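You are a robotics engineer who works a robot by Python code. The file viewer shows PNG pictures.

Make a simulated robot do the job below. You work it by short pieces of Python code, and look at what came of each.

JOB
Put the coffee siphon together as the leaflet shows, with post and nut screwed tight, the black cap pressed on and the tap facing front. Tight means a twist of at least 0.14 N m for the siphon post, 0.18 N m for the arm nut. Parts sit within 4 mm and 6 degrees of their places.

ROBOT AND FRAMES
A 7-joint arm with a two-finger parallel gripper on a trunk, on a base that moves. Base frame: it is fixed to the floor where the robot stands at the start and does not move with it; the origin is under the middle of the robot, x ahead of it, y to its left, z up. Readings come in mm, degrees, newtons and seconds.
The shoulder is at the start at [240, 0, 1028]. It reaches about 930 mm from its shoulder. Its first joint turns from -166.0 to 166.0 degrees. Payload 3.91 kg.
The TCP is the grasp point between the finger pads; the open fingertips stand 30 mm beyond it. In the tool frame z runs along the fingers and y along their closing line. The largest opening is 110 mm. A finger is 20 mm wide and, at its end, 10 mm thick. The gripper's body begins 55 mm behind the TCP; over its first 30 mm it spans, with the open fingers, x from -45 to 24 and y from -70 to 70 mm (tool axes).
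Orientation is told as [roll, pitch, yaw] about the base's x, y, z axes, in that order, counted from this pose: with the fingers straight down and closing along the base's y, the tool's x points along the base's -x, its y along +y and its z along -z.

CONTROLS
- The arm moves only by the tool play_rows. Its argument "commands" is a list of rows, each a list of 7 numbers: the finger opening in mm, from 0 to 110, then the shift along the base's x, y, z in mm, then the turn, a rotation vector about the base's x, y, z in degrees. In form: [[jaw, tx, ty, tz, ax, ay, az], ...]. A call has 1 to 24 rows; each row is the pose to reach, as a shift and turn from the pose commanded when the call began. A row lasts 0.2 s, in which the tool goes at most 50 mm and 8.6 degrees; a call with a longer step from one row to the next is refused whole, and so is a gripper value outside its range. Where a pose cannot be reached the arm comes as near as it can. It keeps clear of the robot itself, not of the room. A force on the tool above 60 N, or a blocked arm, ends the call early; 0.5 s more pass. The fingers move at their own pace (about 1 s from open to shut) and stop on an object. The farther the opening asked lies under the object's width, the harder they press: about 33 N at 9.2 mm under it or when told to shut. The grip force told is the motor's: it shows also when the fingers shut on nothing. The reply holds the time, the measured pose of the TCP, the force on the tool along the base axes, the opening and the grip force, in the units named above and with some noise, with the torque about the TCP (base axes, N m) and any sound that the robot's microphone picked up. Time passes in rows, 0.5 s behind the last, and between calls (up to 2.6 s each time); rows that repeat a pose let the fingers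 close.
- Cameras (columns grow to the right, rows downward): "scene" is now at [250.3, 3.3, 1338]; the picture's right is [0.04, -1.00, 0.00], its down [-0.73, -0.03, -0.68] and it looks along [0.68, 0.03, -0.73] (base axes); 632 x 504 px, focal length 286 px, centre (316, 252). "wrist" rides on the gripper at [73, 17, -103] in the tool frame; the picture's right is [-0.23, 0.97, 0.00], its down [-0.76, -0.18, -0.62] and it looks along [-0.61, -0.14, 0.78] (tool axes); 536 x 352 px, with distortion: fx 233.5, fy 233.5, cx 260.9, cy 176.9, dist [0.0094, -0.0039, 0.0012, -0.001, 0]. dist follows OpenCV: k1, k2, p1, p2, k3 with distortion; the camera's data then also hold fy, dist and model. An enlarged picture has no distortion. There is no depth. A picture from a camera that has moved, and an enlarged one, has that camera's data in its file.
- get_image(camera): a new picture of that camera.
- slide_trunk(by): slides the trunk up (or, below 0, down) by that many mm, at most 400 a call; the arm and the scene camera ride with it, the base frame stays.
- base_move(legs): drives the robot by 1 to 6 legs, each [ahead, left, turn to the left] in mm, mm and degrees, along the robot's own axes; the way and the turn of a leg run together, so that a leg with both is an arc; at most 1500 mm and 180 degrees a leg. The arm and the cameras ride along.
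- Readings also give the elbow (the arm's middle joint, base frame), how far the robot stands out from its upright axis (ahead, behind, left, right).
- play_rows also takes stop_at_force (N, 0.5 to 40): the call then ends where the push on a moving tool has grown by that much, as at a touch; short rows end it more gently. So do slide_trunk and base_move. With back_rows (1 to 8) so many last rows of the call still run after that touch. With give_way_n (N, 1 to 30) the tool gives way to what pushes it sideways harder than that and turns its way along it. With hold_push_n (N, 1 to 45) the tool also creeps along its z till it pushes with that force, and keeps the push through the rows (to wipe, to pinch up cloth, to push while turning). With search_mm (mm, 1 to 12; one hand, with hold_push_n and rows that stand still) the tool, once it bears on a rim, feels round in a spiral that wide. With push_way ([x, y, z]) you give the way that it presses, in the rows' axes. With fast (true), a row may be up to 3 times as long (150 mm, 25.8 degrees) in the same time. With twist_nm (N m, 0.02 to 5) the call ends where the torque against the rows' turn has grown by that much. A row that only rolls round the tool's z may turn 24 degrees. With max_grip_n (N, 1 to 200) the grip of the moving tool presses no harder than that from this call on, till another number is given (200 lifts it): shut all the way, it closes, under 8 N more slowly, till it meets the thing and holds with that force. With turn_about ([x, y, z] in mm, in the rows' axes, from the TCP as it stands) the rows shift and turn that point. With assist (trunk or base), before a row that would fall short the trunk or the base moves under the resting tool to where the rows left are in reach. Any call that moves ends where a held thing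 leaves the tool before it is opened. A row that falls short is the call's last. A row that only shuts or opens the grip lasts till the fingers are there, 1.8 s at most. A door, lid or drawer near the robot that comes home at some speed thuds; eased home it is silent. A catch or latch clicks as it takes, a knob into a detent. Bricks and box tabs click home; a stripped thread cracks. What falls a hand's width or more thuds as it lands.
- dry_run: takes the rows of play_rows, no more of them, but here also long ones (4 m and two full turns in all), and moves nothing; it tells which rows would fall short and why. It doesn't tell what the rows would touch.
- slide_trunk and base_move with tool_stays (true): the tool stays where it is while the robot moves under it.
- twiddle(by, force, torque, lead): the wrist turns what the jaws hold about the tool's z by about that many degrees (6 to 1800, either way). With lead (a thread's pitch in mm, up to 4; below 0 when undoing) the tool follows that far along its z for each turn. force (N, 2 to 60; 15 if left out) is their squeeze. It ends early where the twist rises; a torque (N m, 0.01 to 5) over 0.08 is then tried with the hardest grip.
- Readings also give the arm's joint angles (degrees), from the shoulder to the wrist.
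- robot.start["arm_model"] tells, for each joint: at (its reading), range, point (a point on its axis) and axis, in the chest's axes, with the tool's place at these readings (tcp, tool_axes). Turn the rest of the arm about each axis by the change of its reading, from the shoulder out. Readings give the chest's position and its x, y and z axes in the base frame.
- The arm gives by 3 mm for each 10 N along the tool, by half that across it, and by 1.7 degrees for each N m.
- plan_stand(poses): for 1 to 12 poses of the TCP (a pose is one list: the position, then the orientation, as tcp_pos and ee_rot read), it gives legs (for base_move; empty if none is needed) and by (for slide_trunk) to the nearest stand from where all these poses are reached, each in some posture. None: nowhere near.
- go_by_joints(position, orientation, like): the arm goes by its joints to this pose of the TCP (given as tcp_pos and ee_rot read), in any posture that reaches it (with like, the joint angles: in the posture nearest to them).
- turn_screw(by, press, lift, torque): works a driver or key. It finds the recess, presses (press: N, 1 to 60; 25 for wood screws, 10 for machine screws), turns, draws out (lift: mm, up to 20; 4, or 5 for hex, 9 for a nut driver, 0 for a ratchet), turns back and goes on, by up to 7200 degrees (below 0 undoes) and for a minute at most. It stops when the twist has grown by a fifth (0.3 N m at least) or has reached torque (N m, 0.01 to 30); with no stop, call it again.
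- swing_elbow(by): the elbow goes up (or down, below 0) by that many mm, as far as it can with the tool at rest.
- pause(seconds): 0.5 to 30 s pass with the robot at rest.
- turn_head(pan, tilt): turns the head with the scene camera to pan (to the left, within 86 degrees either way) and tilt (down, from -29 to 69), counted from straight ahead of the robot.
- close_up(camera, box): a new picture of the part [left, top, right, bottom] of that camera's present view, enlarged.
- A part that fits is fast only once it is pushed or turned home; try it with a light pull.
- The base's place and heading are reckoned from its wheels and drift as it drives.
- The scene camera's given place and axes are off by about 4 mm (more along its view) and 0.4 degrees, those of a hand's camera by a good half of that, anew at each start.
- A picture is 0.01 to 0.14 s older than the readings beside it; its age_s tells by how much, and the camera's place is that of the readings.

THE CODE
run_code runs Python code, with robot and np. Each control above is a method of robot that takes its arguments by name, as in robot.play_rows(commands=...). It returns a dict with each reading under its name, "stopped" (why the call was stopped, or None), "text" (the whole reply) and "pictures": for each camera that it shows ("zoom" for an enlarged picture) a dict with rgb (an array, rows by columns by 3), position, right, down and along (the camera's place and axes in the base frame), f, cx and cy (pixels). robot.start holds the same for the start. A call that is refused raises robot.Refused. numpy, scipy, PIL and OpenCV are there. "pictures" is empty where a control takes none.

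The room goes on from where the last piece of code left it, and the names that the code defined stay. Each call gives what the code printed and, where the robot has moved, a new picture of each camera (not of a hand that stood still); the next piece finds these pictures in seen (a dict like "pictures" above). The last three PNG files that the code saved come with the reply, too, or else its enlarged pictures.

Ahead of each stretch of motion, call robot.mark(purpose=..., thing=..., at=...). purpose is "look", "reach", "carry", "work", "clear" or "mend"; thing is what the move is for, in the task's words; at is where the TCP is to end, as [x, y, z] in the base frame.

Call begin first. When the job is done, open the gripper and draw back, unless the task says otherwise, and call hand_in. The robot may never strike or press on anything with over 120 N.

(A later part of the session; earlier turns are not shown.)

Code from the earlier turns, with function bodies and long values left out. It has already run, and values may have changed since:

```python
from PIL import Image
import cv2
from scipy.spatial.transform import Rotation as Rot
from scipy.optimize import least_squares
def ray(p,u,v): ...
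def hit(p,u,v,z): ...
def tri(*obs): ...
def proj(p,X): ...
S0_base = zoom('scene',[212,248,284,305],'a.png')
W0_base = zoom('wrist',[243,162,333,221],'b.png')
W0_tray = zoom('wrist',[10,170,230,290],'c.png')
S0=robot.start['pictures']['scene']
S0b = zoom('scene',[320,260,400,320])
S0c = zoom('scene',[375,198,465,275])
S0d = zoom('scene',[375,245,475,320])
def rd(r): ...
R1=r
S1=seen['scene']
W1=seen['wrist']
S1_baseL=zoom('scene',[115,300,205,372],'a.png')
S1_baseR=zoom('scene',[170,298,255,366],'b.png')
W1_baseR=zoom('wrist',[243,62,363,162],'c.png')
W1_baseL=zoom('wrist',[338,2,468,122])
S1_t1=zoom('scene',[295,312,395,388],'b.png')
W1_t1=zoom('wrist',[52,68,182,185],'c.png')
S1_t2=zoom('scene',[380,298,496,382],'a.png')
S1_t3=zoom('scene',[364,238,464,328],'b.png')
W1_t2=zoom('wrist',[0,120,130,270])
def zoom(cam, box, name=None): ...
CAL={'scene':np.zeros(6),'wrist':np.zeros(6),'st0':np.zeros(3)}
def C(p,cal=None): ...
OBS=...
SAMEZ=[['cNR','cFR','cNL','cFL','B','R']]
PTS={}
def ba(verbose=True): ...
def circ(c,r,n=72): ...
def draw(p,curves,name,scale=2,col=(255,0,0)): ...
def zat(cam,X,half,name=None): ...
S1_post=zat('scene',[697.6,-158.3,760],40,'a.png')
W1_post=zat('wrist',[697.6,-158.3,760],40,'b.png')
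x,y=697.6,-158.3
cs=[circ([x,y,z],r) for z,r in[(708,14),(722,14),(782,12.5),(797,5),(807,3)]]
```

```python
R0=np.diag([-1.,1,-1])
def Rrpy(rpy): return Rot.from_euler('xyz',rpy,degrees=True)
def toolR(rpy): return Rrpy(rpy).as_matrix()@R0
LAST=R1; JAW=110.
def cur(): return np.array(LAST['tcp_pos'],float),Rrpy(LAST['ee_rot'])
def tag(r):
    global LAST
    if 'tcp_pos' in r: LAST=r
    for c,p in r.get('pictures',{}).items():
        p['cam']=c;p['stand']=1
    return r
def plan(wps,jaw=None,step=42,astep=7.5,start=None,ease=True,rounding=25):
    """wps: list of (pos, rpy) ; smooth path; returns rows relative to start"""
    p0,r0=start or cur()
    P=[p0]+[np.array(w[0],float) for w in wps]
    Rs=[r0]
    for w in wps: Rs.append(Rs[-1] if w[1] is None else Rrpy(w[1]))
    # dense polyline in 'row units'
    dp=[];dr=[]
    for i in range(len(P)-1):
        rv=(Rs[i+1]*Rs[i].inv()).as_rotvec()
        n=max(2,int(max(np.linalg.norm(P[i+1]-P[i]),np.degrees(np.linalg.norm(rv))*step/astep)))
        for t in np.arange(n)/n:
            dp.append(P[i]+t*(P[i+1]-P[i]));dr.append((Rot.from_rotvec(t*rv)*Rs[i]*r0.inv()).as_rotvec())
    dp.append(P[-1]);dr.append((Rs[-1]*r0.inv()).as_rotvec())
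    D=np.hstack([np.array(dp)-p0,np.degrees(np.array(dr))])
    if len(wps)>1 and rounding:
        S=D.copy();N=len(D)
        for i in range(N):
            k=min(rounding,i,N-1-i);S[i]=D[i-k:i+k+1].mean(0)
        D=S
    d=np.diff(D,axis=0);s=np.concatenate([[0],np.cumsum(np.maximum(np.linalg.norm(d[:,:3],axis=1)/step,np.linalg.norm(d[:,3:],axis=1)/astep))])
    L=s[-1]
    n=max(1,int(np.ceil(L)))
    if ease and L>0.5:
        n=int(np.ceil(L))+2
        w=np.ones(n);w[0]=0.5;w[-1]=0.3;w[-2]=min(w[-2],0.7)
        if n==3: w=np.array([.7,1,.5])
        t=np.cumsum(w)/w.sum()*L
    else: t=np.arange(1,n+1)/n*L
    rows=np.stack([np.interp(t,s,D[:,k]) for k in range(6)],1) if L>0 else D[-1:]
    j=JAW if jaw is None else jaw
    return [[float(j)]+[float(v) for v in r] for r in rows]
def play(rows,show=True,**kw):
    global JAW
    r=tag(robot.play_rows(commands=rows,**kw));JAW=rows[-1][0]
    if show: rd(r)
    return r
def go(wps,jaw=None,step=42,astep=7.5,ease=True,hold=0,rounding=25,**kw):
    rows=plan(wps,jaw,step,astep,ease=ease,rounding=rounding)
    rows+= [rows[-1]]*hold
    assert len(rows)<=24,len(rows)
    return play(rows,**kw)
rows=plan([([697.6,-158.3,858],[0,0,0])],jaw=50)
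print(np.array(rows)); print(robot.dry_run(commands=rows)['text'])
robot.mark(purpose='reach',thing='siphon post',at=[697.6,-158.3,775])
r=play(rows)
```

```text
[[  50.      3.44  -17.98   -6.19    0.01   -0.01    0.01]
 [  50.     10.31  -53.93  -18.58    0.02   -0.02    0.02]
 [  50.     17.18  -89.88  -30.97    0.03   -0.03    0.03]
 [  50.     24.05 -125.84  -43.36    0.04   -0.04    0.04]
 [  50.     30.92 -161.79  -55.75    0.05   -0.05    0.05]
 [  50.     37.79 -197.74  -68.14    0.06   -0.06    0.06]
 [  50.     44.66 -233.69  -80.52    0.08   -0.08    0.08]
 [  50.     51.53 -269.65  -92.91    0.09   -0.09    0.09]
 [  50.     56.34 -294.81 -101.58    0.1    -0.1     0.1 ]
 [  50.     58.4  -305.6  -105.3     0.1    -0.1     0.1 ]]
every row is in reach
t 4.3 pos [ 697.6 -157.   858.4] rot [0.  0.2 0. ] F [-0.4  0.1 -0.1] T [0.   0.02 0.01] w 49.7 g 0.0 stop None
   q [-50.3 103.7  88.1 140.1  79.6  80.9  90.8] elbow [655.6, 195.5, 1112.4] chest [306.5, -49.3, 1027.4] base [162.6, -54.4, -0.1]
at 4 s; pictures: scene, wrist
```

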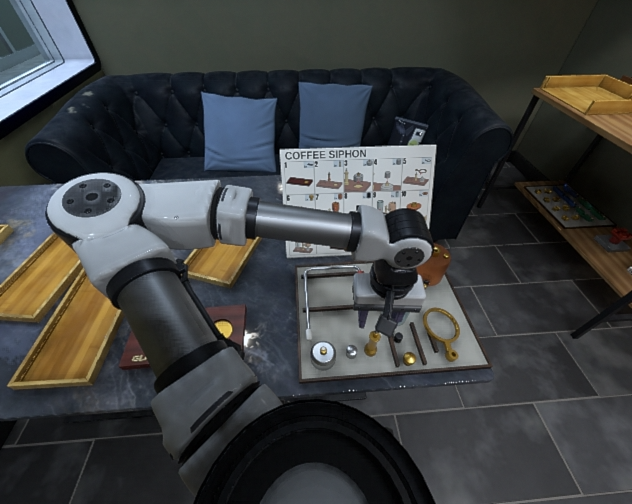

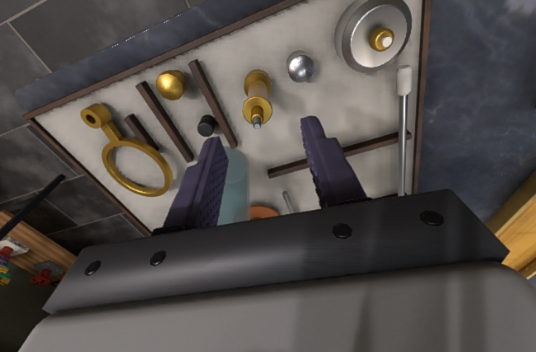

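```python
W2=dict(seen['wrist'],cam='wrist',stand=1)
print(W2['position'],W2['age_s'])
W2_a=zoom('wrist',[195,50,335,142],'a.png')
W2_b=zoom('wrist',[300,0,450,100],'b.png')
W2_c=zoom('wrist',[60,60,240,200],'c.png')
```

```text
[ 624.2 -140.5  960.7] 0.104
at 4 s; pictures: a.png, b.png, c.png
```

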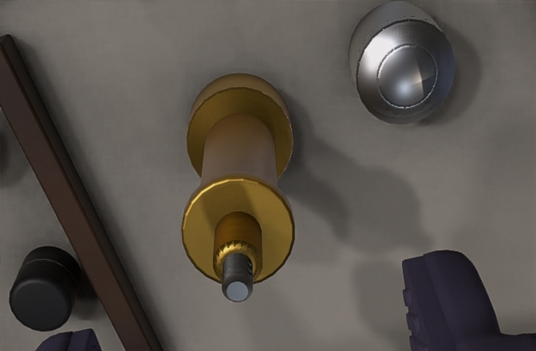

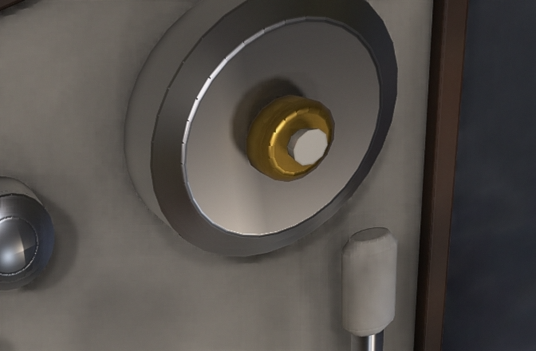

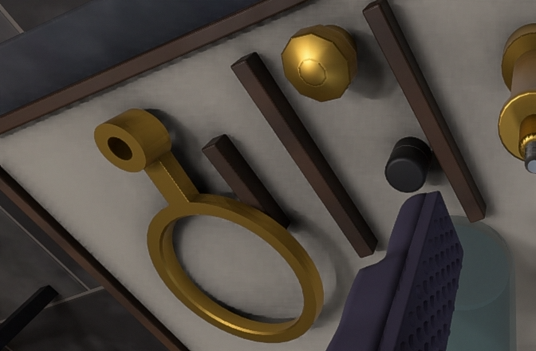

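```python
for p in (S0,S1,seen['scene'],robot.start['pictures']['wrist'],W1,W2): print(repr(p['position']),np.array(p['right'])*100,np.array(p['along'])*100)
OBS['posttop'].append((W2_a,237,291.5))
OBS['wick'].append((W2_b,310.5,147))
OBS['nuttop'].append((W2_c,312,72))
OBS['hub']=[(S0d,504,306),(S1_t2,401,328),(W2_c,119.5,148)]
OBS['bcaptop']=[(S0b,381,229),(S1_t1,361,245),(W2_a,407,76)]
OBS['collar']=[(S1_t1,505.5,162),(W2_a,238.5,233),(S0b,541,122)]
ba()
```

```text
array([ 250.3,    3.3, 1338. ]) [  4.12 -99.91   0.  ] [ 67.98   2.81 -73.29]
array([ 416.3,  -45.7, 1338. ]) [  4.12 -99.91  -0.01] [ 67.97   2.82 -73.3 ]
array([ 416.8,  -45.7, 1338.1]) [  4.13 -99.91   0.  ] [ 67.98   2.81 -73.29]
array([ 400.6,  214.2, 1064.7]) [22.66 97.4   0.03] [ 60.63 -14.09 -78.27]
array([ 567. ,  165.7, 1064.5]) [22.61 97.41  0.03] [ 60.51 -14.03 -78.37]
array([ 624.2, -140.5,  960.7]) [22.54 97.43  0.18] [ 60.65 -13.88 -78.29]
{'scene': array([ 0.72,  0.72,  0.65, -0.11,  0.22, -0.14]), 'wrist': array([ 0.35,  0.23, -0.42, -0.19, -0.14, -0.02]), 'st0': array([-1.65,  0.77,  0.03])}
sd [1.92 1.95 2.6  0.14 0.12 0.1  1.73 1.72 2.58 0.14 0.14 0.12 0.38 0.83 0.06] cost 13.467627846606074
stud [716.12 262.26 734.12] sd [2.41 2.1  2.62] [0.3, 0.1, 0.2, 0.1, 0.2, 0.6]
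cNR [671.22 124.67 721.55] sd [2.3  1.99 2.49] [0.3, 0.3, 0.3, 0.3]
cNRb [671.4  124.95 702.01] sd [2.34 2.01 2.6 ] [0.0, 0.2, 0.1, 0.1]
cFR [799.32 143.52 721.49] sd [2.44 2.06 2.5 ] [0.3, 0.1, 0.8]
cNL [633.75 381.03 721.55] sd [2.42 2.38 2.5 ] [0.1, 0.2]
cFL [761.18 399.53 721.54] sd [2.56 2.51 2.51] [0.1, 0.2]
B [669.44 209.25 721.54] sd [2.34 2.06 2.49] [0.3, 0.7, 0.2, 0.4]
R [677.68 152.02 721.58] sd [2.31 2.01 2.49] [0.1, 0.0, 0.3, 0.3]
wick [675.62 -54.18 759.46] sd [2.22 1.91 2.4 ] [0.0, 0.0, 0.2, 0.0]
posttop [ 698.45 -160.46  806.21] sd [2.25 1.8  2.6 ] [0.3, 0.4, 0.5, 0.2]
nuttop [ 675.19 -240.76  738.06] sd [2.3  2.02 3.1 ] [0.8, 0.9, 0.7]
hub [ 687.03 -337.42  732.1 ] sd [2.27 2.22 2.9 ] [0.3, 0.1, 0.3]
boilerhole [ 912.66 -326.24  822.07] sd [4.63 2.95 4.71] [0.1, 0.1]
lidhole [ 896.35 -208.71  741.81] sd [4.27 2.34 4.87] [0.2, 0.2]
nipple [ 905.85 -353.6   811.82] sd [4.56 3.11 4.75] [0.0, 0.0]
bcaptop [ 688.03 -116.87  734.41] sd [2.27 1.89 2.74] [0.7, 0.3, 0.3]
collar [ 697.39 -160.38  781.59] sd [2.35 1.84 3.03] [0.3, 0.3, 0.1]
at 4 s; pictures: none, as the robot has not moved
```

```python
def fitcirc(obs,x0,fix={}):
    """obs: list of (p,[(u,v)..]); horizontal circle x,y,z,r"""
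    rays=[ray(C(p),u,v) for p,pts in obs for u,v in pts]
    def res(x):
        out=[]
        for o,d in rays:
            X=o+d*(x[2]-o[2])/d[2];e=X[:2]-x[:2];n=e/np.linalg.norm(e)
            # scale to perpendicular-to-ray distance
            t=np.array([-n[1],n[0],0]);m=np.cross(t,d);m/=np.linalg.norm(m)
            out.append((np.linalg.norm(e)-x[3])*abs(m[:2]@n))
        for k,v in fix.items(): out.append(20*(x[k]-v))
        return np.array(out)
    s=least_squares(res,np.array(x0,float),loss='soft_l1',f_scale=0.3)
    return s.x,float(np.sqrt(np.mean(res(s.x)**2)))
def snap(p,c,k=4,arc=(0,360),n=90,sign=0,thr=2.0):
    from scipy.ndimage import map_coordinates,gaussian_filter
    q=C(p);im=gaussian_filter(p['rgb'].astype(float),(1,1,0))
    a=np.radians(np.linspace(arc[0],arc[1],n));dirs=np.stack([np.cos(a),np.sin(a),0*a],1)
    uv=proj(q,np.array(c[:3])+c[3]*dirs);uv2=proj(q,np.array(c[:3])+c[3]*np.stack([np.cos(a+.01),np.sin(a+.01),0*a],1));uo=proj(q,np.array(c[:3])+(c[3]+.5)*dirs)
    out=[];H,W=im.shape[:2];ts=np.arange(-k,k+.01,.25)
    for u,u2,u3 in zip(uv,uv2,uo):
        t=u2-u;t/=np.linalg.norm(t);nn=np.array([-t[1],t[0]])
        if nn@(u3-u)<0: nn=-nn
        pts=u+ts[:,None]*nn
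        if pts[:,0].min()<1 or pts[:,1].min()<1 or pts[:,0].max()>W-2 or pts[:,1].max()>H-2: continue
        pr=np.stack([map_coordinates(im[...,ch],[pts[:,1],pts[:,0]],order=1) for ch in range(3)],1)
        g=np.gradient(pr,.25,axis=0);g=np.linalg.norm(g,axis=1) if sign==0 else sign*g.sum(1)
        i=g.argmax()
        if 0<i<len(ts)-1 and g[i]>thr: out.append(tuple(pts[i]))
    return out
def autocirc(views,c,fix={},ks=(6,3,2)):
    for k in ks:
        obs=[(v[0],snap(v[0],c,k,*(v[1:2] or [(0,360)]))) for v in views]
        c,e=fitcirc(obs,c,fix)
    return c,round(e,2),[len(o[1]) for o in obs]
gl,e=fitcirc([(S1_t3,[(245,187),(172,245),(303,337),(364,279)]),(S0c,[(255,157),(181,207),(280,284),(372,237)])],[795,-225,830,38])
print(gl,e)
gl,e,n=autocirc([(S1_t3,),(S0c,),(W1_t2,)],gl);print('glass top',gl,e,n)
gb,e,n=autocirc([(S1_t3,(120,260)),(S0c,(120,260))],[gl[0],gl[1],709,29],fix={0:gl[0],1:gl[1]},ks=(10,5,3));print('glass bottom',gb,e,n)
draw(S1_t3,[circ(gl[:3],gl[3]),circ(gb[:3],gb[3])],'a.png');draw(W1_t2,[circ(gl[:3],gl[3]),circ(gb[:3],gb[3])],'b.png')
col,e,n=autocirc([(W2_a,),(S1_post,),(W1_post,)],[697.6,-160.4,781,12]);print('collar',col,e,n)
ft,e,n=autocirc([(W2_a,(100,260)),(S1_post,(100,230)),(W1_post,(70,200))],[697.6,-160.4,721,14]);print('foot',ft,e,n)
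fb,e,n=autocirc([(W2_a,(130,230)),(S1_post,(110,210)),(W1_post,(70,160))],[697.6,-160.4,708,14],fix={0:ft[0],1:ft[1],3:ft[3]});print('footb',fb,e,n)
draw(W2_a,[circ(c[:3],c[3]) for c in (col,ft,fb)],'c.png')
```

```text
[ 787.78 -224.66  842.25   35.89] 0.19030863550135257
glass top [ 790.44 -225.64  839.61   36.11] 0.31 [85, 87, 76]
glass bottom [ 790.43 -225.64  713.03   31.46] 0.36 [84, 79]
collar [ 697.97 -160.55  781.34   11.91] 0.18 [81, 82, 81]
foot [ 697.74 -160.74  722.5    13.89] 0.21 [89, 81, 78]
footb [ 697.67 -160.75  709.72   13.99] 0.19 [90, 90, 86]
at 4 s; pictures: a.png, b.png, c.png
```

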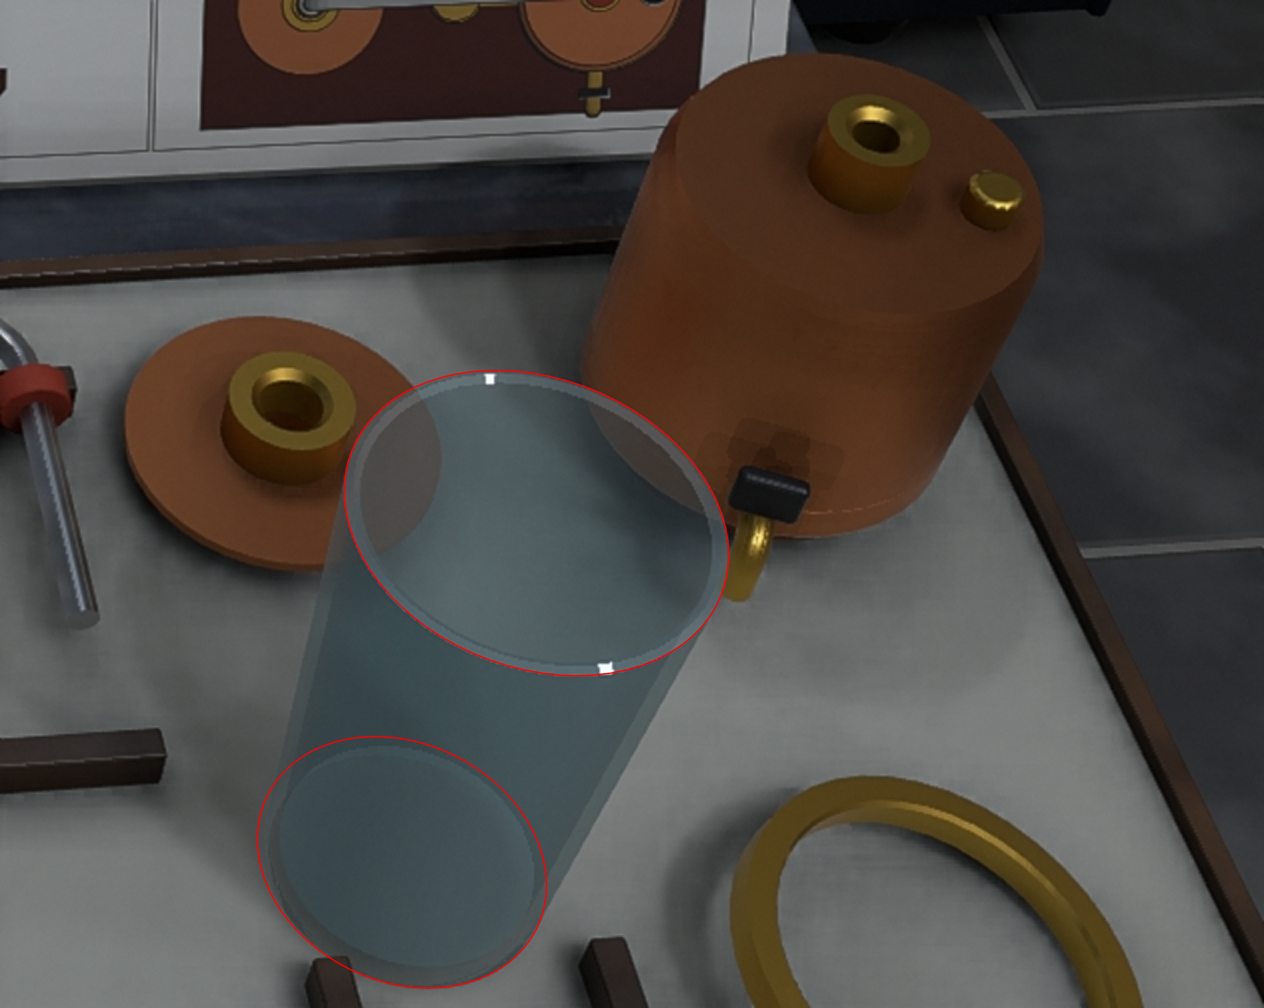

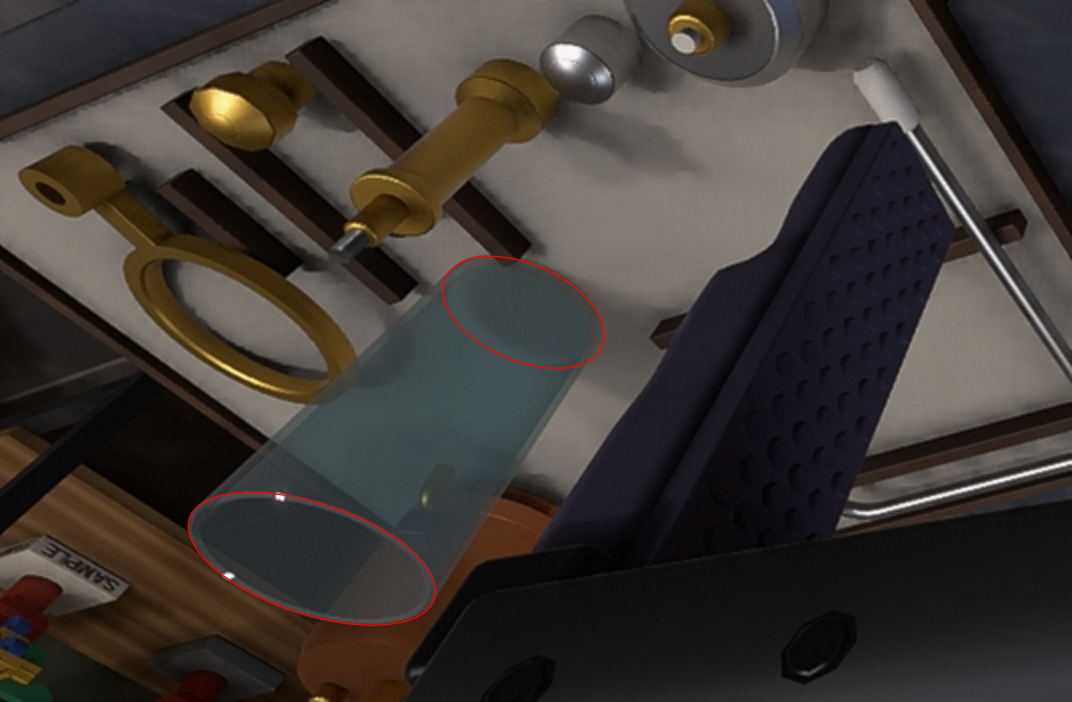

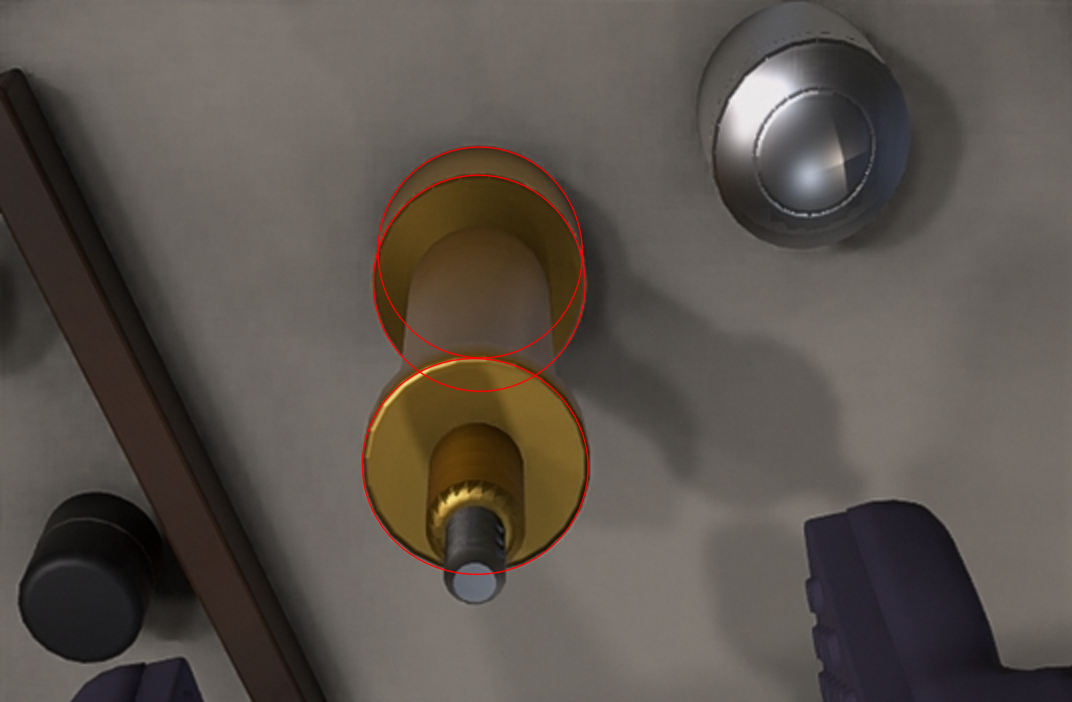

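```python
r=go([([697.8,-160.6,815],[0,0,80])],jaw=46,astep=8.3)
W3_a=zat('wrist',[697.8,-160.6,765],35,'a.png')
W3_b=zat('wrist',[680,-85,735],50,'b.png')
S3_a=zat('scene',[697.8,-160.6,770],40,'c.png')
```

```text
t 7.2 pos [ 698.7 -160.8  814.2] rot [ 0.3 -0.2 80.1] F [ 0.4 -0.2  0.8] T [ 0.02  0.02 -0.01] w 45.7 g 0.0 stop None
   q [-47.5 105.4  97.4 139.7  85.2  73.9   9.4] elbow [668.4, 186.9, 1117.6] chest [306.5, -49.3, 1027.1] base [162.6, -54.4, -0.1]
at 7 s; pictures: scene, wrist, a.png, b.png, c.png
```

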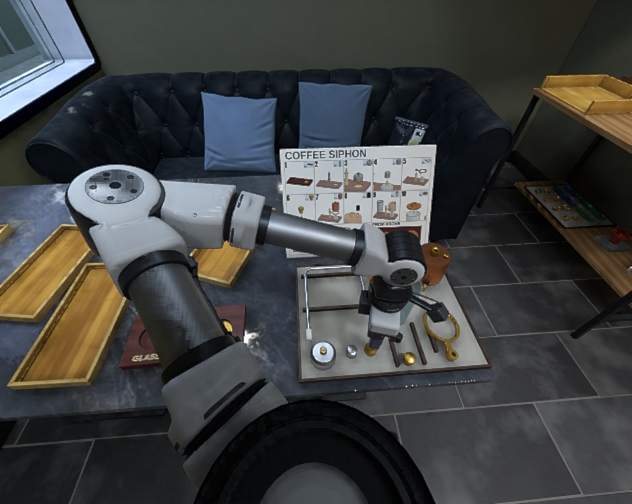

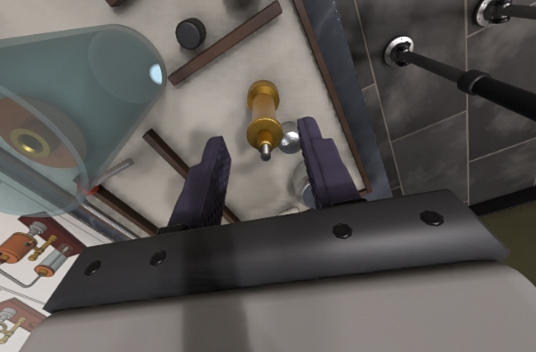

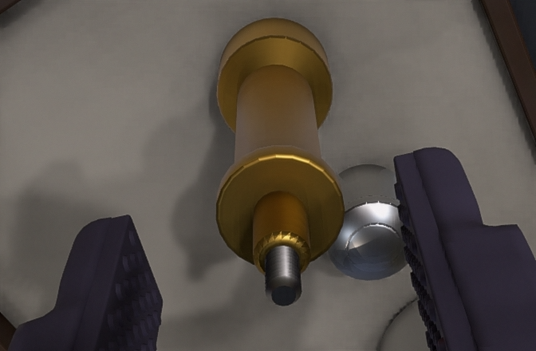

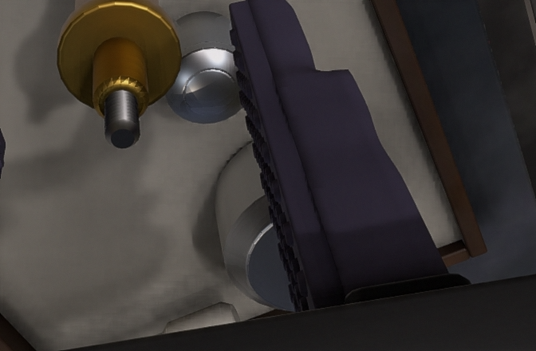

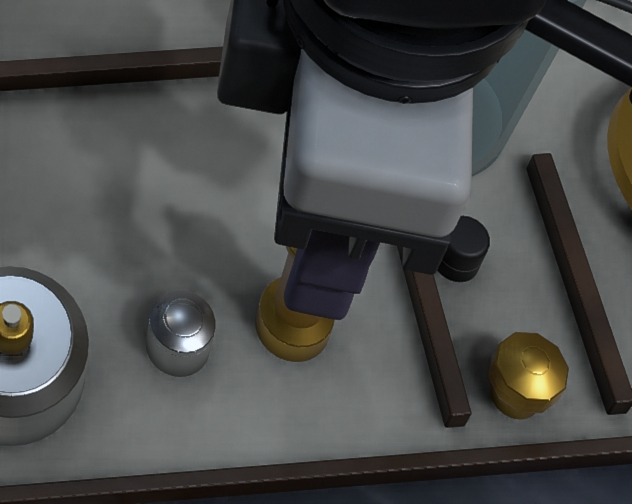

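```python
CIRC={};CP={}
def addcirc(name,views,c,k=(6,3,2),fix={}):
    for v in views:
        cc=np.array(c,float)
        for kk in k:
            pts=snap(v[0],cc,kk,*(v[1:2] or [(0,360)]),n=40)
            cc,e=fitcirc([(v[0],pts)],cc,{2:c[2],3:c[3]})
        print(name,'view fit',cc,round(e,2),len(pts))
        CIRC.setdefault(name,[]).append((v[0],pts))
    CP.setdefault(name,np.array(c,float))
def ba(verbose=True):
    names=list(OBS);cn=list(CIRC)
    X0=[tri(*[(C(p),u,v) for p,u,v in OBS[n]])[0] for n in names]
    x0=np.concatenate([CAL['scene'],CAL['wrist'],CAL['st0']]+X0+[CP[n] for n in cn]);N=15+3*len(names)
    def un(x): return {'scene':x[:6],'wrist':x[6:12],'st0':x[12:15]},dict(zip(names,x[15:N].reshape(-1,3))),dict(zip(cn,x[N:].reshape(-1,4)))
    def res(x,det=False):
        cal,P,Q=un(x);out=[];cache={};D={}
        def cc(p):
            if id(p) not in cache: cache[id(p)]=C(p,cal)
            return cache[id(p)]
        for n in names:
            for p,u,v in OBS[n]:
                q=cc(p);dist=np.linalg.norm(P[n]-q['position'])
                e=(proj(q,P[n])-[u,v])*dist/q['f']
                s=np.hypot(0.3,1.0*dist/q['f'])
                out+=list(e/s);D.setdefault(n,[]).append(round(float(np.linalg.norm(e)),1))
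        for n in cn:
            c=Q[n]
            for p,pts in CIRC[n]:
                q=cc(p);pts=np.array(pts);o=q['position']
                d=q['along']+np.outer((pts[:,0]-q['cx'])/q['f'],q['right'])+np.outer((pts[:,1]-q['cy'])/q['f'],q['down'])
                X=o+d*((c[2]-o[2])/d[:,2])[:,None];e=X[:,:2]-c[:2];L=np.linalg.norm(e,axis=1);nn=e/L[:,None]
                m=np.cross(np.stack([-nn[:,1],nn[:,0],0*L],1),d);m/=np.linalg.norm(m,axis=1)[:,None]
                ee=(L-c[3])*np.abs((m[:,:2]*nn).sum(1));s=np.hypot(0.2,0.7*np.linalg.norm(c[:3]-o)/q['f'])
                out+=list(np.clip(ee,-1,1)/s*np.sqrt(5/len(pts)));D.setdefault(n,[]).append(round(float(np.median(np.abs(ee))),2))
        for g in SAMEZ:
            zs=np.array([P[n][2] for n in g]);out+=list((zs-zs.mean())/0.3)
        for g in SAMEXY:
            xy=np.array([(P[n] if n in P else Q[n])[:2] for n in g]);out+=list(((xy-xy.mean(0))/0.15).ravel())
        out+=list(cal['scene']/[3,3,5,.35,.35,.35])+list(cal['wrist']/[2,2,3,.22,.22,.22])+list(cal['st0']/[4,4,.3])
        return D if det else np.array(out)
    s=least_squares(res,x0,loss='soft_l1',f_scale=2)
    cal,P,Q=un(s.x);CAL.update(cal);PTS.update(P);CP.update(Q)
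    cov=np.linalg.inv(s.jac.T@s.jac);sd=np.sqrt(np.diag(cov))
    print({k:v for k,v in CAL.items()});print('sd',sd[:15],'cost',s.cost)
    D=res(s.x,True)
    if verbose:
        for i,n in enumerate(names): print(n,P[n],'sd',sd[15+3*i:18+3*i],D[n])
        for n in cn: print(n,Q[n],D[n])
OBS.pop('collar')
SAMEXY=[['ccollar','cfoot','posttop']]
addcirc('ccollar',[(W2_a,),(S1_post,),(W1_post,),(W3_a,)],col,k=(8,4,2))
addcirc('cfoot',[(W2_a,(80,280)),(S1_post,(60,260)),(W1_post,(20,200)),(W3_a,(170,350))],ft,k=(6,3,2))
OBS['posttop'].append((W3_a,283.5,296))
OBS['bcaptop'].append((W3_a,374,246))
ba()
draw(W3_a,[circ(c[:3],c[3]) for c in CP.values()]+[PTS['posttop']],'a.png')
```

```text
ccollar view fit [ 697.88 -160.42  781.34   11.91] 0.12 35
ccollar view fit [ 697.94 -160.66  781.34   11.91] 0.22 38
ccollar view fit [ 698.02 -160.54  781.34   11.91] 0.13 36
ccollar view fit [ 696.12 -159.47  781.34   11.91] 0.19 25
cfoot view fit [ 697.63 -160.66  722.5    13.9 ] 0.12 40
cfoot view fit [ 697.93 -160.72  722.5    13.9 ] 0.28 37
cfoot view fit [ 697.83 -160.67  722.5    13.9 ] 0.15 34
cfoot view fit [ 697.   -160.16  722.5    13.9 ] 0.24 29
{'scene': array([ 1.39,  1.85, -1.54, -0.  ,  0.23,  0.01]), 'wrist': array([-0.88, -0.62, -2.31, -0.39, -0.05,  0.15]), 'st0': array([-1.84,  1.02,  0.03])}
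sd [1.21 1.8  1.78 0.13 0.1  0.08 0.34 1.38 1.76 0.12 0.09 0.08 0.31 0.79 0.06] cost 32.052241925726676
stud [715.61 261.99 735.97] sd [0.82 0.65 2.53] [0.4, 0.1, 0.2, 0.1, 0.3, 0.6]
cNR [670.41 124.46 723.19] sd [0.56 0.49 2.38] [0.4, 0.3, 0.3, 0.3]
cNRb [670.68 124.77 703.55] sd [0.65 0.5  2.47] [0.1, 0.1, 0.1, 0.1]
cFR [798.73 143.11 723.14] sd [0.77 0.55 2.39] [0.3, 0.1, 0.8]
cNL [633.52 380.99 723.2 ] sd [0.75 0.9  2.39] [0.2, 0.3]
cFL [761.27 399.57 723.19] sd [0.92 0.98 2.4 ] [0.2, 0.3]
B [668.84 209.06 723.18] sd [0.62 0.56 2.38] [0.3, 0.7, 0.2, 0.4]
R [676.94 151.8  723.22] sd [0.58 0.5  2.38] [0.2, 0.1, 0.3, 0.3]
wick [674.56 -54.51 760.44] sd [0.39 0.37 2.3 ] [0.1, 0.1, 0.1, 0.1]
posttop [ 696.78 -160.93  807.48] sd [0.2  0.21 2.29] [0.3, 0.3, 0.9, 0.4, 0.5]
nuttop [ 674.06 -241.39  738.29] sd [0.78 0.77 2.96] [0.8, 0.8, 0.8]
hub [ 685.66 -338.14  732.36] sd [0.63 1.02 2.68] [0.4, 0.3, 0.1]
boilerhole [ 910.66 -327.14  823.46] sd [4.13 2.27 4.6 ] [0.2, 0.2]
lidhole [ 894.85 -209.49  743.25] sd [3.69 1.35 4.77] [0.2, 0.2]
nipple [ 903.86 -354.51  813.11] sd [4.04 2.45 4.64] [0.1, 0.1]
bcaptop [ 687.32 -117.4   733.98] sd [0.34 0.33 2.43] [0.8, 0.3, 0.2, 0.8]
ccollar [ 696.66 -160.98  782.2    11.92] [0.06, 0.11, 0.06, 0.15]
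cfoot [ 696.94 -161.07  723.53   14.13] [0.12, 0.24, 0.09, 0.21]
at 7 s; pictures: a.png
```

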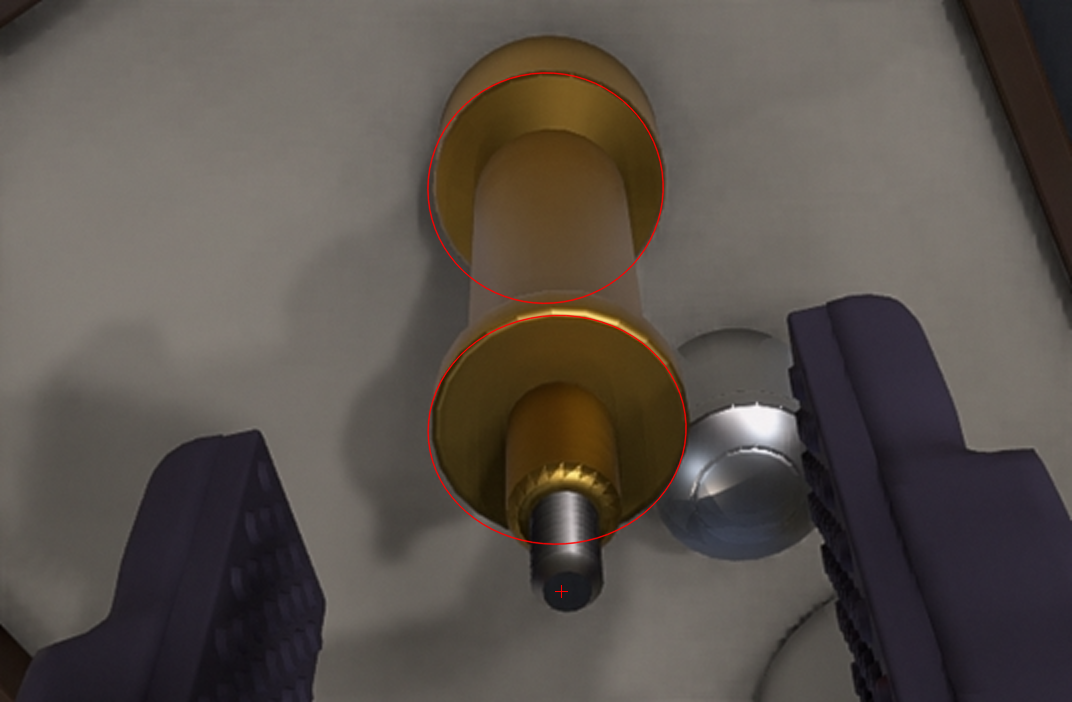

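```python
MOUNT=[]
def camM(p):
    M=np.array([p['right'],p['down'],p['along']]).T;U,_,Vt=np.linalg.svd(M);return U@Vt
def addmount(pos,rpy,p):
    Rt=toolR(rpy);MOUNT.append((Rt.T@(np.array(p['position'])-np.array(pos)),Rt.T@camM(p)))
addmount(robot.start['tcp_pos'],robot.start['ee_rot'],robot.start['pictures']['wrist'])
addmount(R1['tcp_pos'],R1['ee_rot'],W1);addmount([697.6,-157,858.4],[0,.2,0],W2);addmount(LAST['tcp_pos'],LAST['ee_rot'],W3_a)
def mount():
    Rm=Rot.from_matrix([m[1] for m in MOUNT]).mean().as_matrix()
    return np.mean([m[0] for m in MOUNT],0),Rm
for m in MOUNT: print(m[0],m[1][:,0]*100,m[1][:,2]*100)
def tool_from(p):
    t,Rm=mount();Rt=camM(p)@Rm.T
    return np.array(p['position'])-Rt@t,Rot.from_matrix(Rt@R0.T)
def cur():
    return tool_from(robot.get_image(camera='wrist')['pictures']['wrist'])
def tag(r):
    global LAST
    if 'tcp_pos' in r:
        LAST=r
        w=r.get('pictures',{}).get('wrist')
        if w is None: w=robot.get_image(camera='wrist')['pictures']['wrist']
        addmount(r['tcp_pos'],r['ee_rot'],w)
    for c,p in r.get('pictures',{}).items():
        p['cam']=c;p['stand']=1
    return r
def pc():
    p,R=cur();print('cur',p,R.as_euler('xyz',degrees=True));return p
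pc()
r=go([([696.8,-161.0,789],[0,0,80])],jaw=40,step=25)
pc()
```

```text
[  73.01   16.6  -101.8 ] [-22.49  97.44  -0.24] [-60.79 -13.84  78.18]
[  72.41   18.1  -101.11] [-22.44  97.45  -0.24] [-60.67 -13.78  78.29]
[  73.76   16.5  -102.04] [-22.54  97.43  -0.26] [-60.92 -13.88  78.08]
[  72.52   17.35 -101.86] [-22.87  97.35  -0.1 ] [-60.82 -14.21  78.1 ]
cur [ 698.9  -160.4   814.44] [ 0.23 -0.24 79.93]
t 8.2 pos [ 696.4 -161.1  788.4] rot [-0.2  0.1 80. ] F [-0.2  0.4 -0.2] T [0.   0.03 0.  ] w 39.5 g 0.0 stop None
   q [-46.4 103.5 102.  140.   90.5  71.9   7.7] elbow [672.4, 182.1, 1104.1] chest [306.5, -49.2, 1027.1] base [162.6, -54.4, -0.1]
cur [ 697.03 -161.34  789.35] [-0.34  0.16 79.97]
at 8 s; pictures: scene, wrist
```

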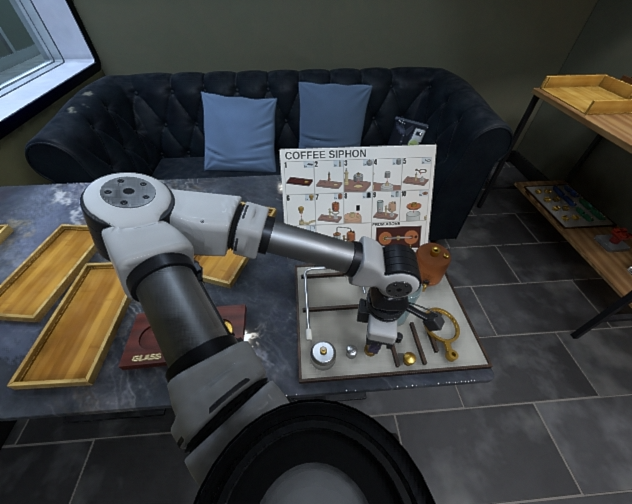

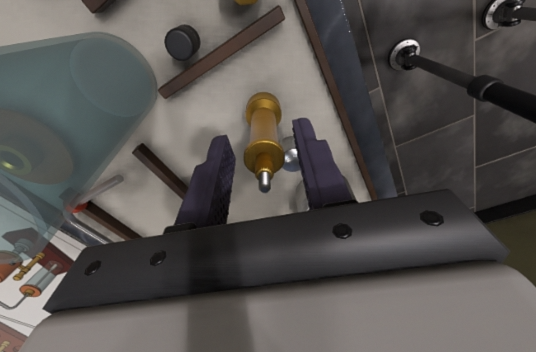

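```python
def still(jaw,n=1,**kw): return play([[jaw,0,0,0,0,0,0]]*n,**kw)
r=still(0,1,max_grip_n=25)
p=pc()
W4=zat('wrist',[696.8,-161,765],35)
c1=autocirc([(W4,(170,350))],CP['ccollar'],fix={2:CP['ccollar'][2]});print(c1)
c2=autocirc([(W4,(170,350))],CP['cfoot'],fix={2:CP['cfoot'][2]});print(c2)
draw(W4,[circ(c[:3],c[3]) for c in CP.values()]+[PTS['posttop']],'a.png')
```

```text
t 9.5 pos [ 696.1 -161.   788.1] rot [-0.2  0.1 80. ] F [-0.7  0.7 -0.8] T [-0.02 -0.03  0.  ] w 23.1 g 23.1 stop None
   q [-46.7 103.6 102.  140.1  90.6  71.9   7.8] elbow [670.8, 182.1, 1103.8] chest [306.5, -49.3, 1027.1] base [162.6, -54.4, -0.1]
cur [ 696.26 -160.37  789.4 ] [-0.36  0.15 80.  ]
(array([ 696.37, -159.77,  782.2 ,   12.31]), 0.13, [85])
(array([ 696.94, -159.37,  723.53,   15.29]), 0.19, [80])
at 10 s; pictures: scene, wrist, a.png
```

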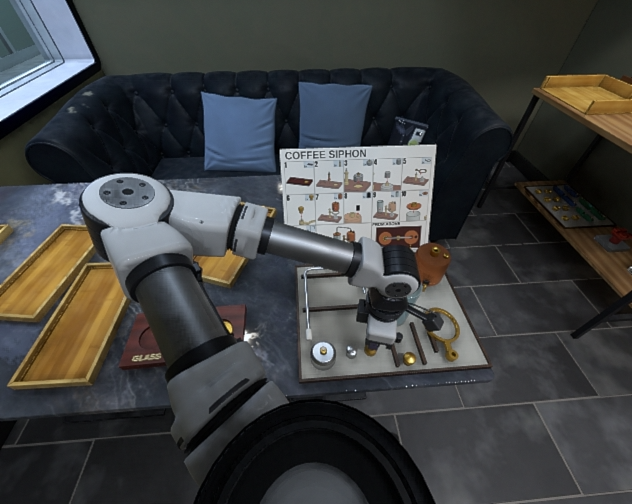

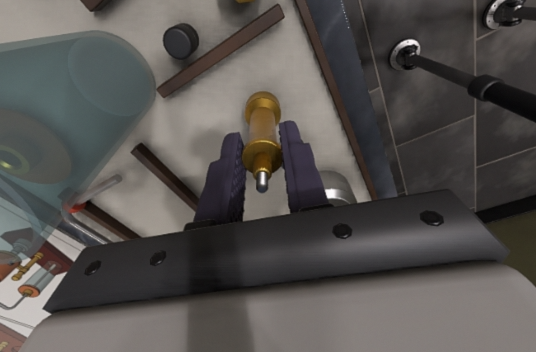

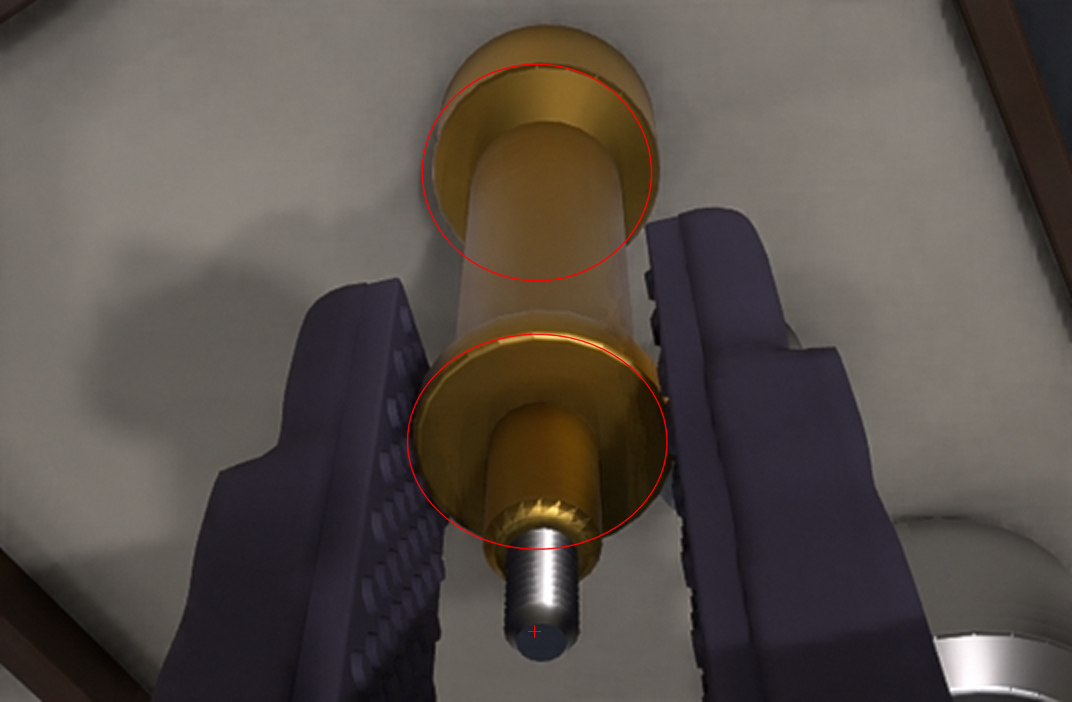

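```python
POST_DZ=789.4-710.7
robot.mark(purpose='carry',thing='siphon post',at=[715.6,262,815])
r=go([([696.8,-161,865],[0,0,80]),([715.6,262,865],[0,0,100]),([715.6,262,828],[0,0,100])],jaw=0,step=40,hold=1)
p=pc()
W5=zat('wrist',[715.6,262,750],35,'a.png')
S5=zat('scene',[715.6,262,750],35,'b.png')
```

```text
t 11.3 pos [702.2 -47.1 863.9] rot [ 0.1  0.1 85.6] F [-0.1 -0.7 -0.5] T [ 0.01 -0.02 -0.01] w 0.0 g 12.6 stop stopped in row 7: the held thing left the tool; the commanded pose is now the measured one
   q [-73.  107.1  87.3 142.3  77.3  78.2  25.9] elbow [538.9, 269.8, 1133.7] chest [306.4, -49.1, 1027.1] base [162.7, -54.5, -0.1]
cur [703.16 -47.07 864.37] [ 0.04 -0.03 85.58]
at 11 s; pictures: scene, wrist, a.png, b.png
```

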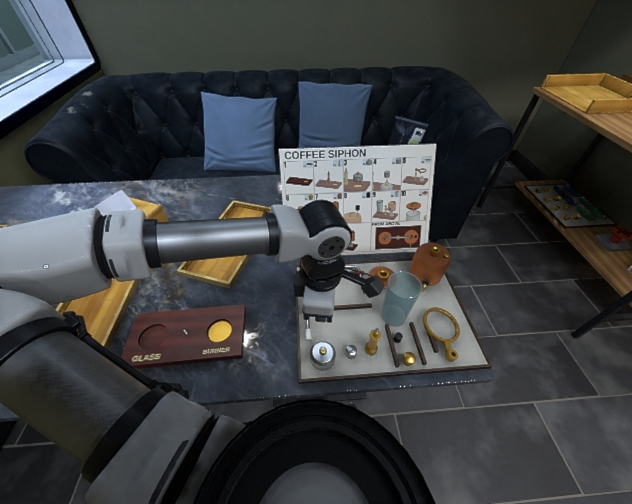

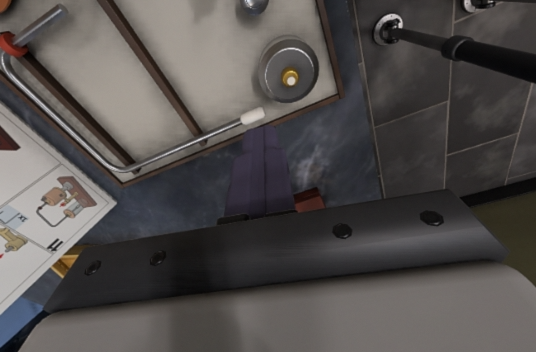

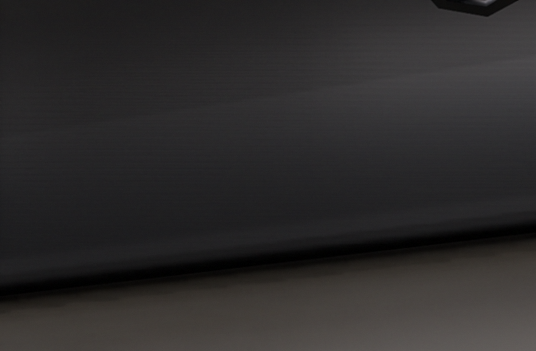

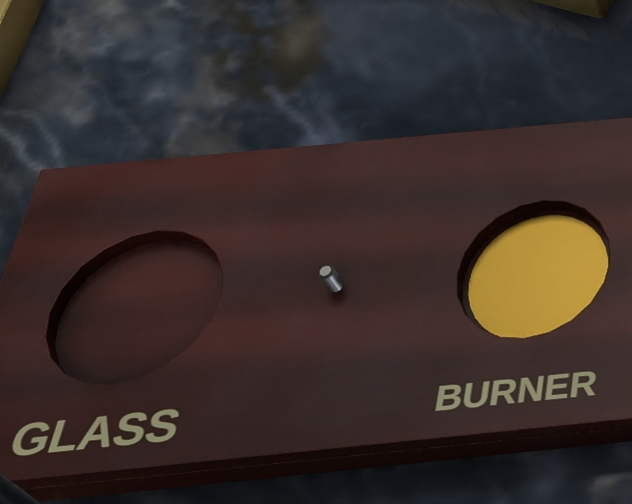

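```python
print(r['text'])
S5p=zat('scene',[697,-161,760],40)
draw(S5p,[circ(c[:3],c[3]) for c in CP.values()]+[PTS['posttop']],'a.png')
W5f=zoom('wrist',[200,100,330,230],'b.png')
```

```text
time: 11.3
tcp_pos: [702.2, -47.1, 863.9]
ee_rot: [0.1, 0.1, 85.6]
contact_force: [-0.1, -0.7, -0.5]
torque: [0.01, -0.02, -0.01]
gripper_width: 0.0
grip_force: 12.6
joint angles: [-73.0, 107.1, 87.3, 142.3, 77.3, 78.2, 25.9]
elbow: [538.9, 269.8, 1133.7]
joints allow a turn about the tool's z of: [150.0, -100.0]
trunk travel left (down, up): [-543.0, 140.0]
robot x, y, heading: [162.7, -54.5, -0.1]
stands out: [594.0, 340.0, 388.0, 340.0]
chest position: [306.4, -49.1, 1027.1]
chest axes: [[1.0, 0.0, 0.0003], [0.0, 1.0, -0.0004], [-0.0003, 0.0004, 1.0]]
head pan, tilt: [2.4, 47.1]
stopped in row 7: the held thing left the tool; the commanded pose is now the measured one
at 11 s; pictures: a.png, b.png
```

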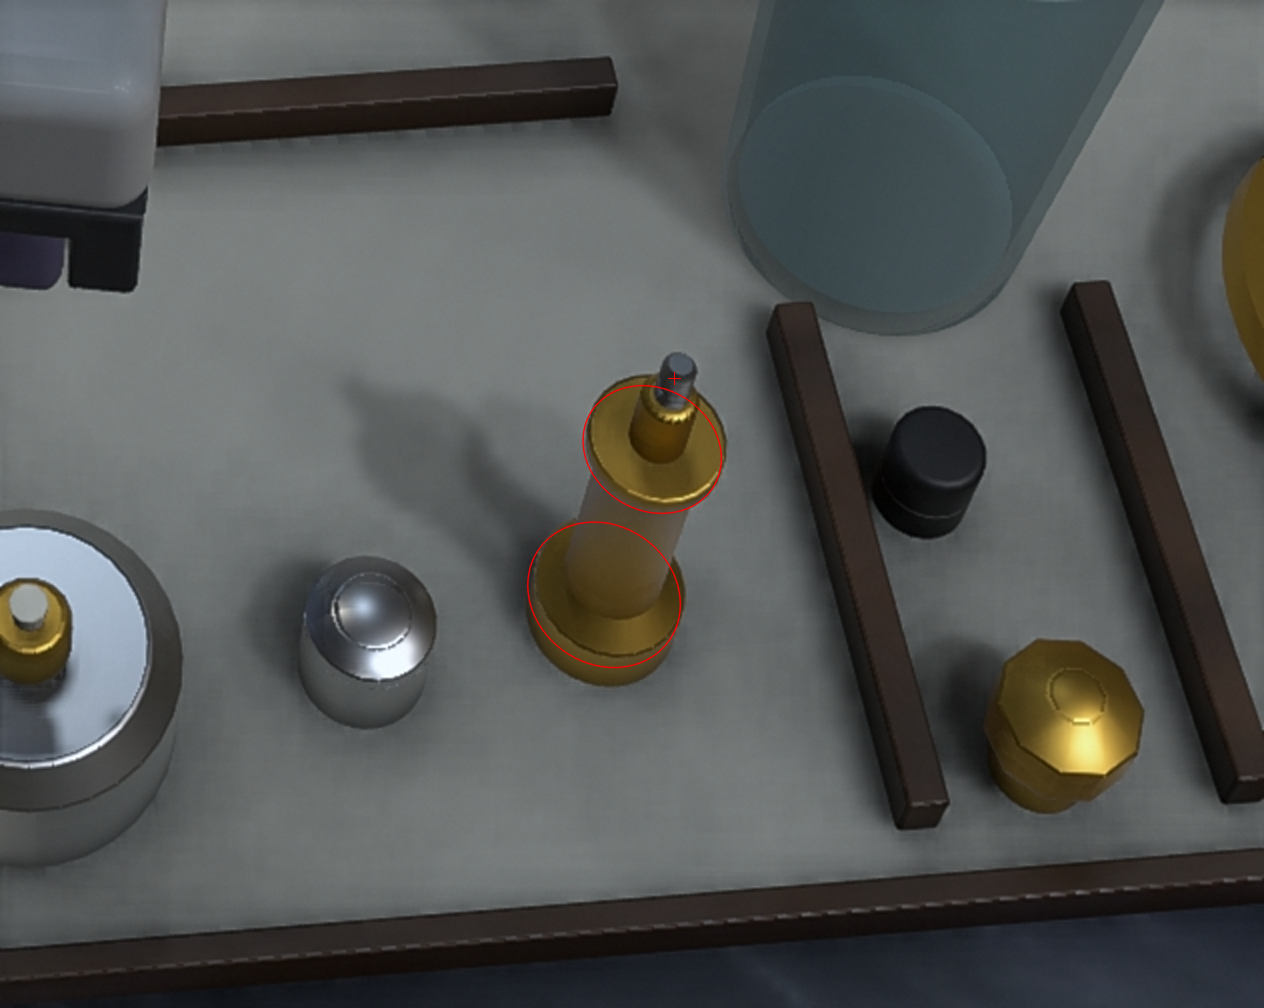

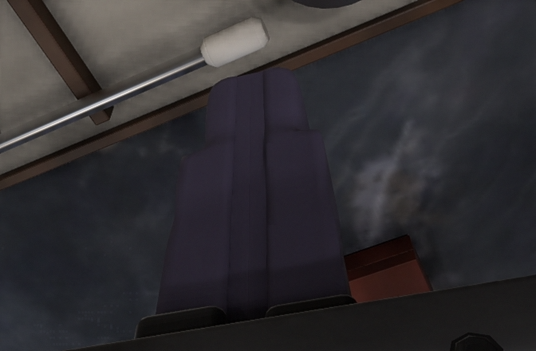

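```python
OBS['stud'].append((S5,325.5,271.5))
c1=autocirc([(S5p,)],CP['ccollar']+[2.5,-.5,0,0],fix={2:CP['ccollar'][2],3:CP['ccollar'][3]});print(c1)
c2=autocirc([(S5p,(60,260))],CP['cfoot']+[2.5,-.5,0,0],fix={2:CP['cfoot'][2],3:CP['cfoot'][3]});print(c2)
px,py=c1[0][:2]
robot.mark(purpose='mend',thing='siphon post',at=[px,py,781])
r=go([([px,py,860],[0,0,98]),([px,py,808],[0,0,100])],jaw=42,step=35,max_grip_n=200)
p=pc()
W6=zat('wrist',[px,py,765],35)
c1=autocirc([(W6,)],[px,py,782.2,11.9],fix={2:CP['ccollar'][2],3:CP['ccollar'][3]},ks=(10,5,2));print(c1)
c2=autocirc([(W6,(190,370))],[px,py,723.5,14],fix={2:CP['cfoot'][2],3:14},ks=(8,4,2));print(c2)
draw(W6,[circ(c[0][:3],c[0][3]) for c in (c1,c2)],'a.png')
```

```text
(array([ 698.84, -162.21,  782.2 ,   11.94]), 0.22, [83])
(array([ 699.1 , -162.32,  723.53,   14.12]), 0.27, [86])
t 13.1 pos [ 699.2 -163.1  807.2] rot [  0.   0. 100.] F [0.8 0.  0.3] T [ 0.    0.02 -0.02] w 42.0 g 0.0 stop None
   q [-47.2 103.4  98.2 139.6  87.3  74.5 -11.1] elbow [670.9, 183.2, 1104.9] chest [307.0, -49.0, 1029.0] base [162.6, -54.4, -0.1]
cur [ 698.09 -162.93  807.79] [-0.03  0.12 99.88]
(array([ 697.86, -162.44,  782.2 ,   11.91]), 0.2, [70])
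(array([ 697.91, -162.72,  723.53,   14.  ]), 0.08, [82])
at 13 s; pictures: scene, wrist, a.png
```

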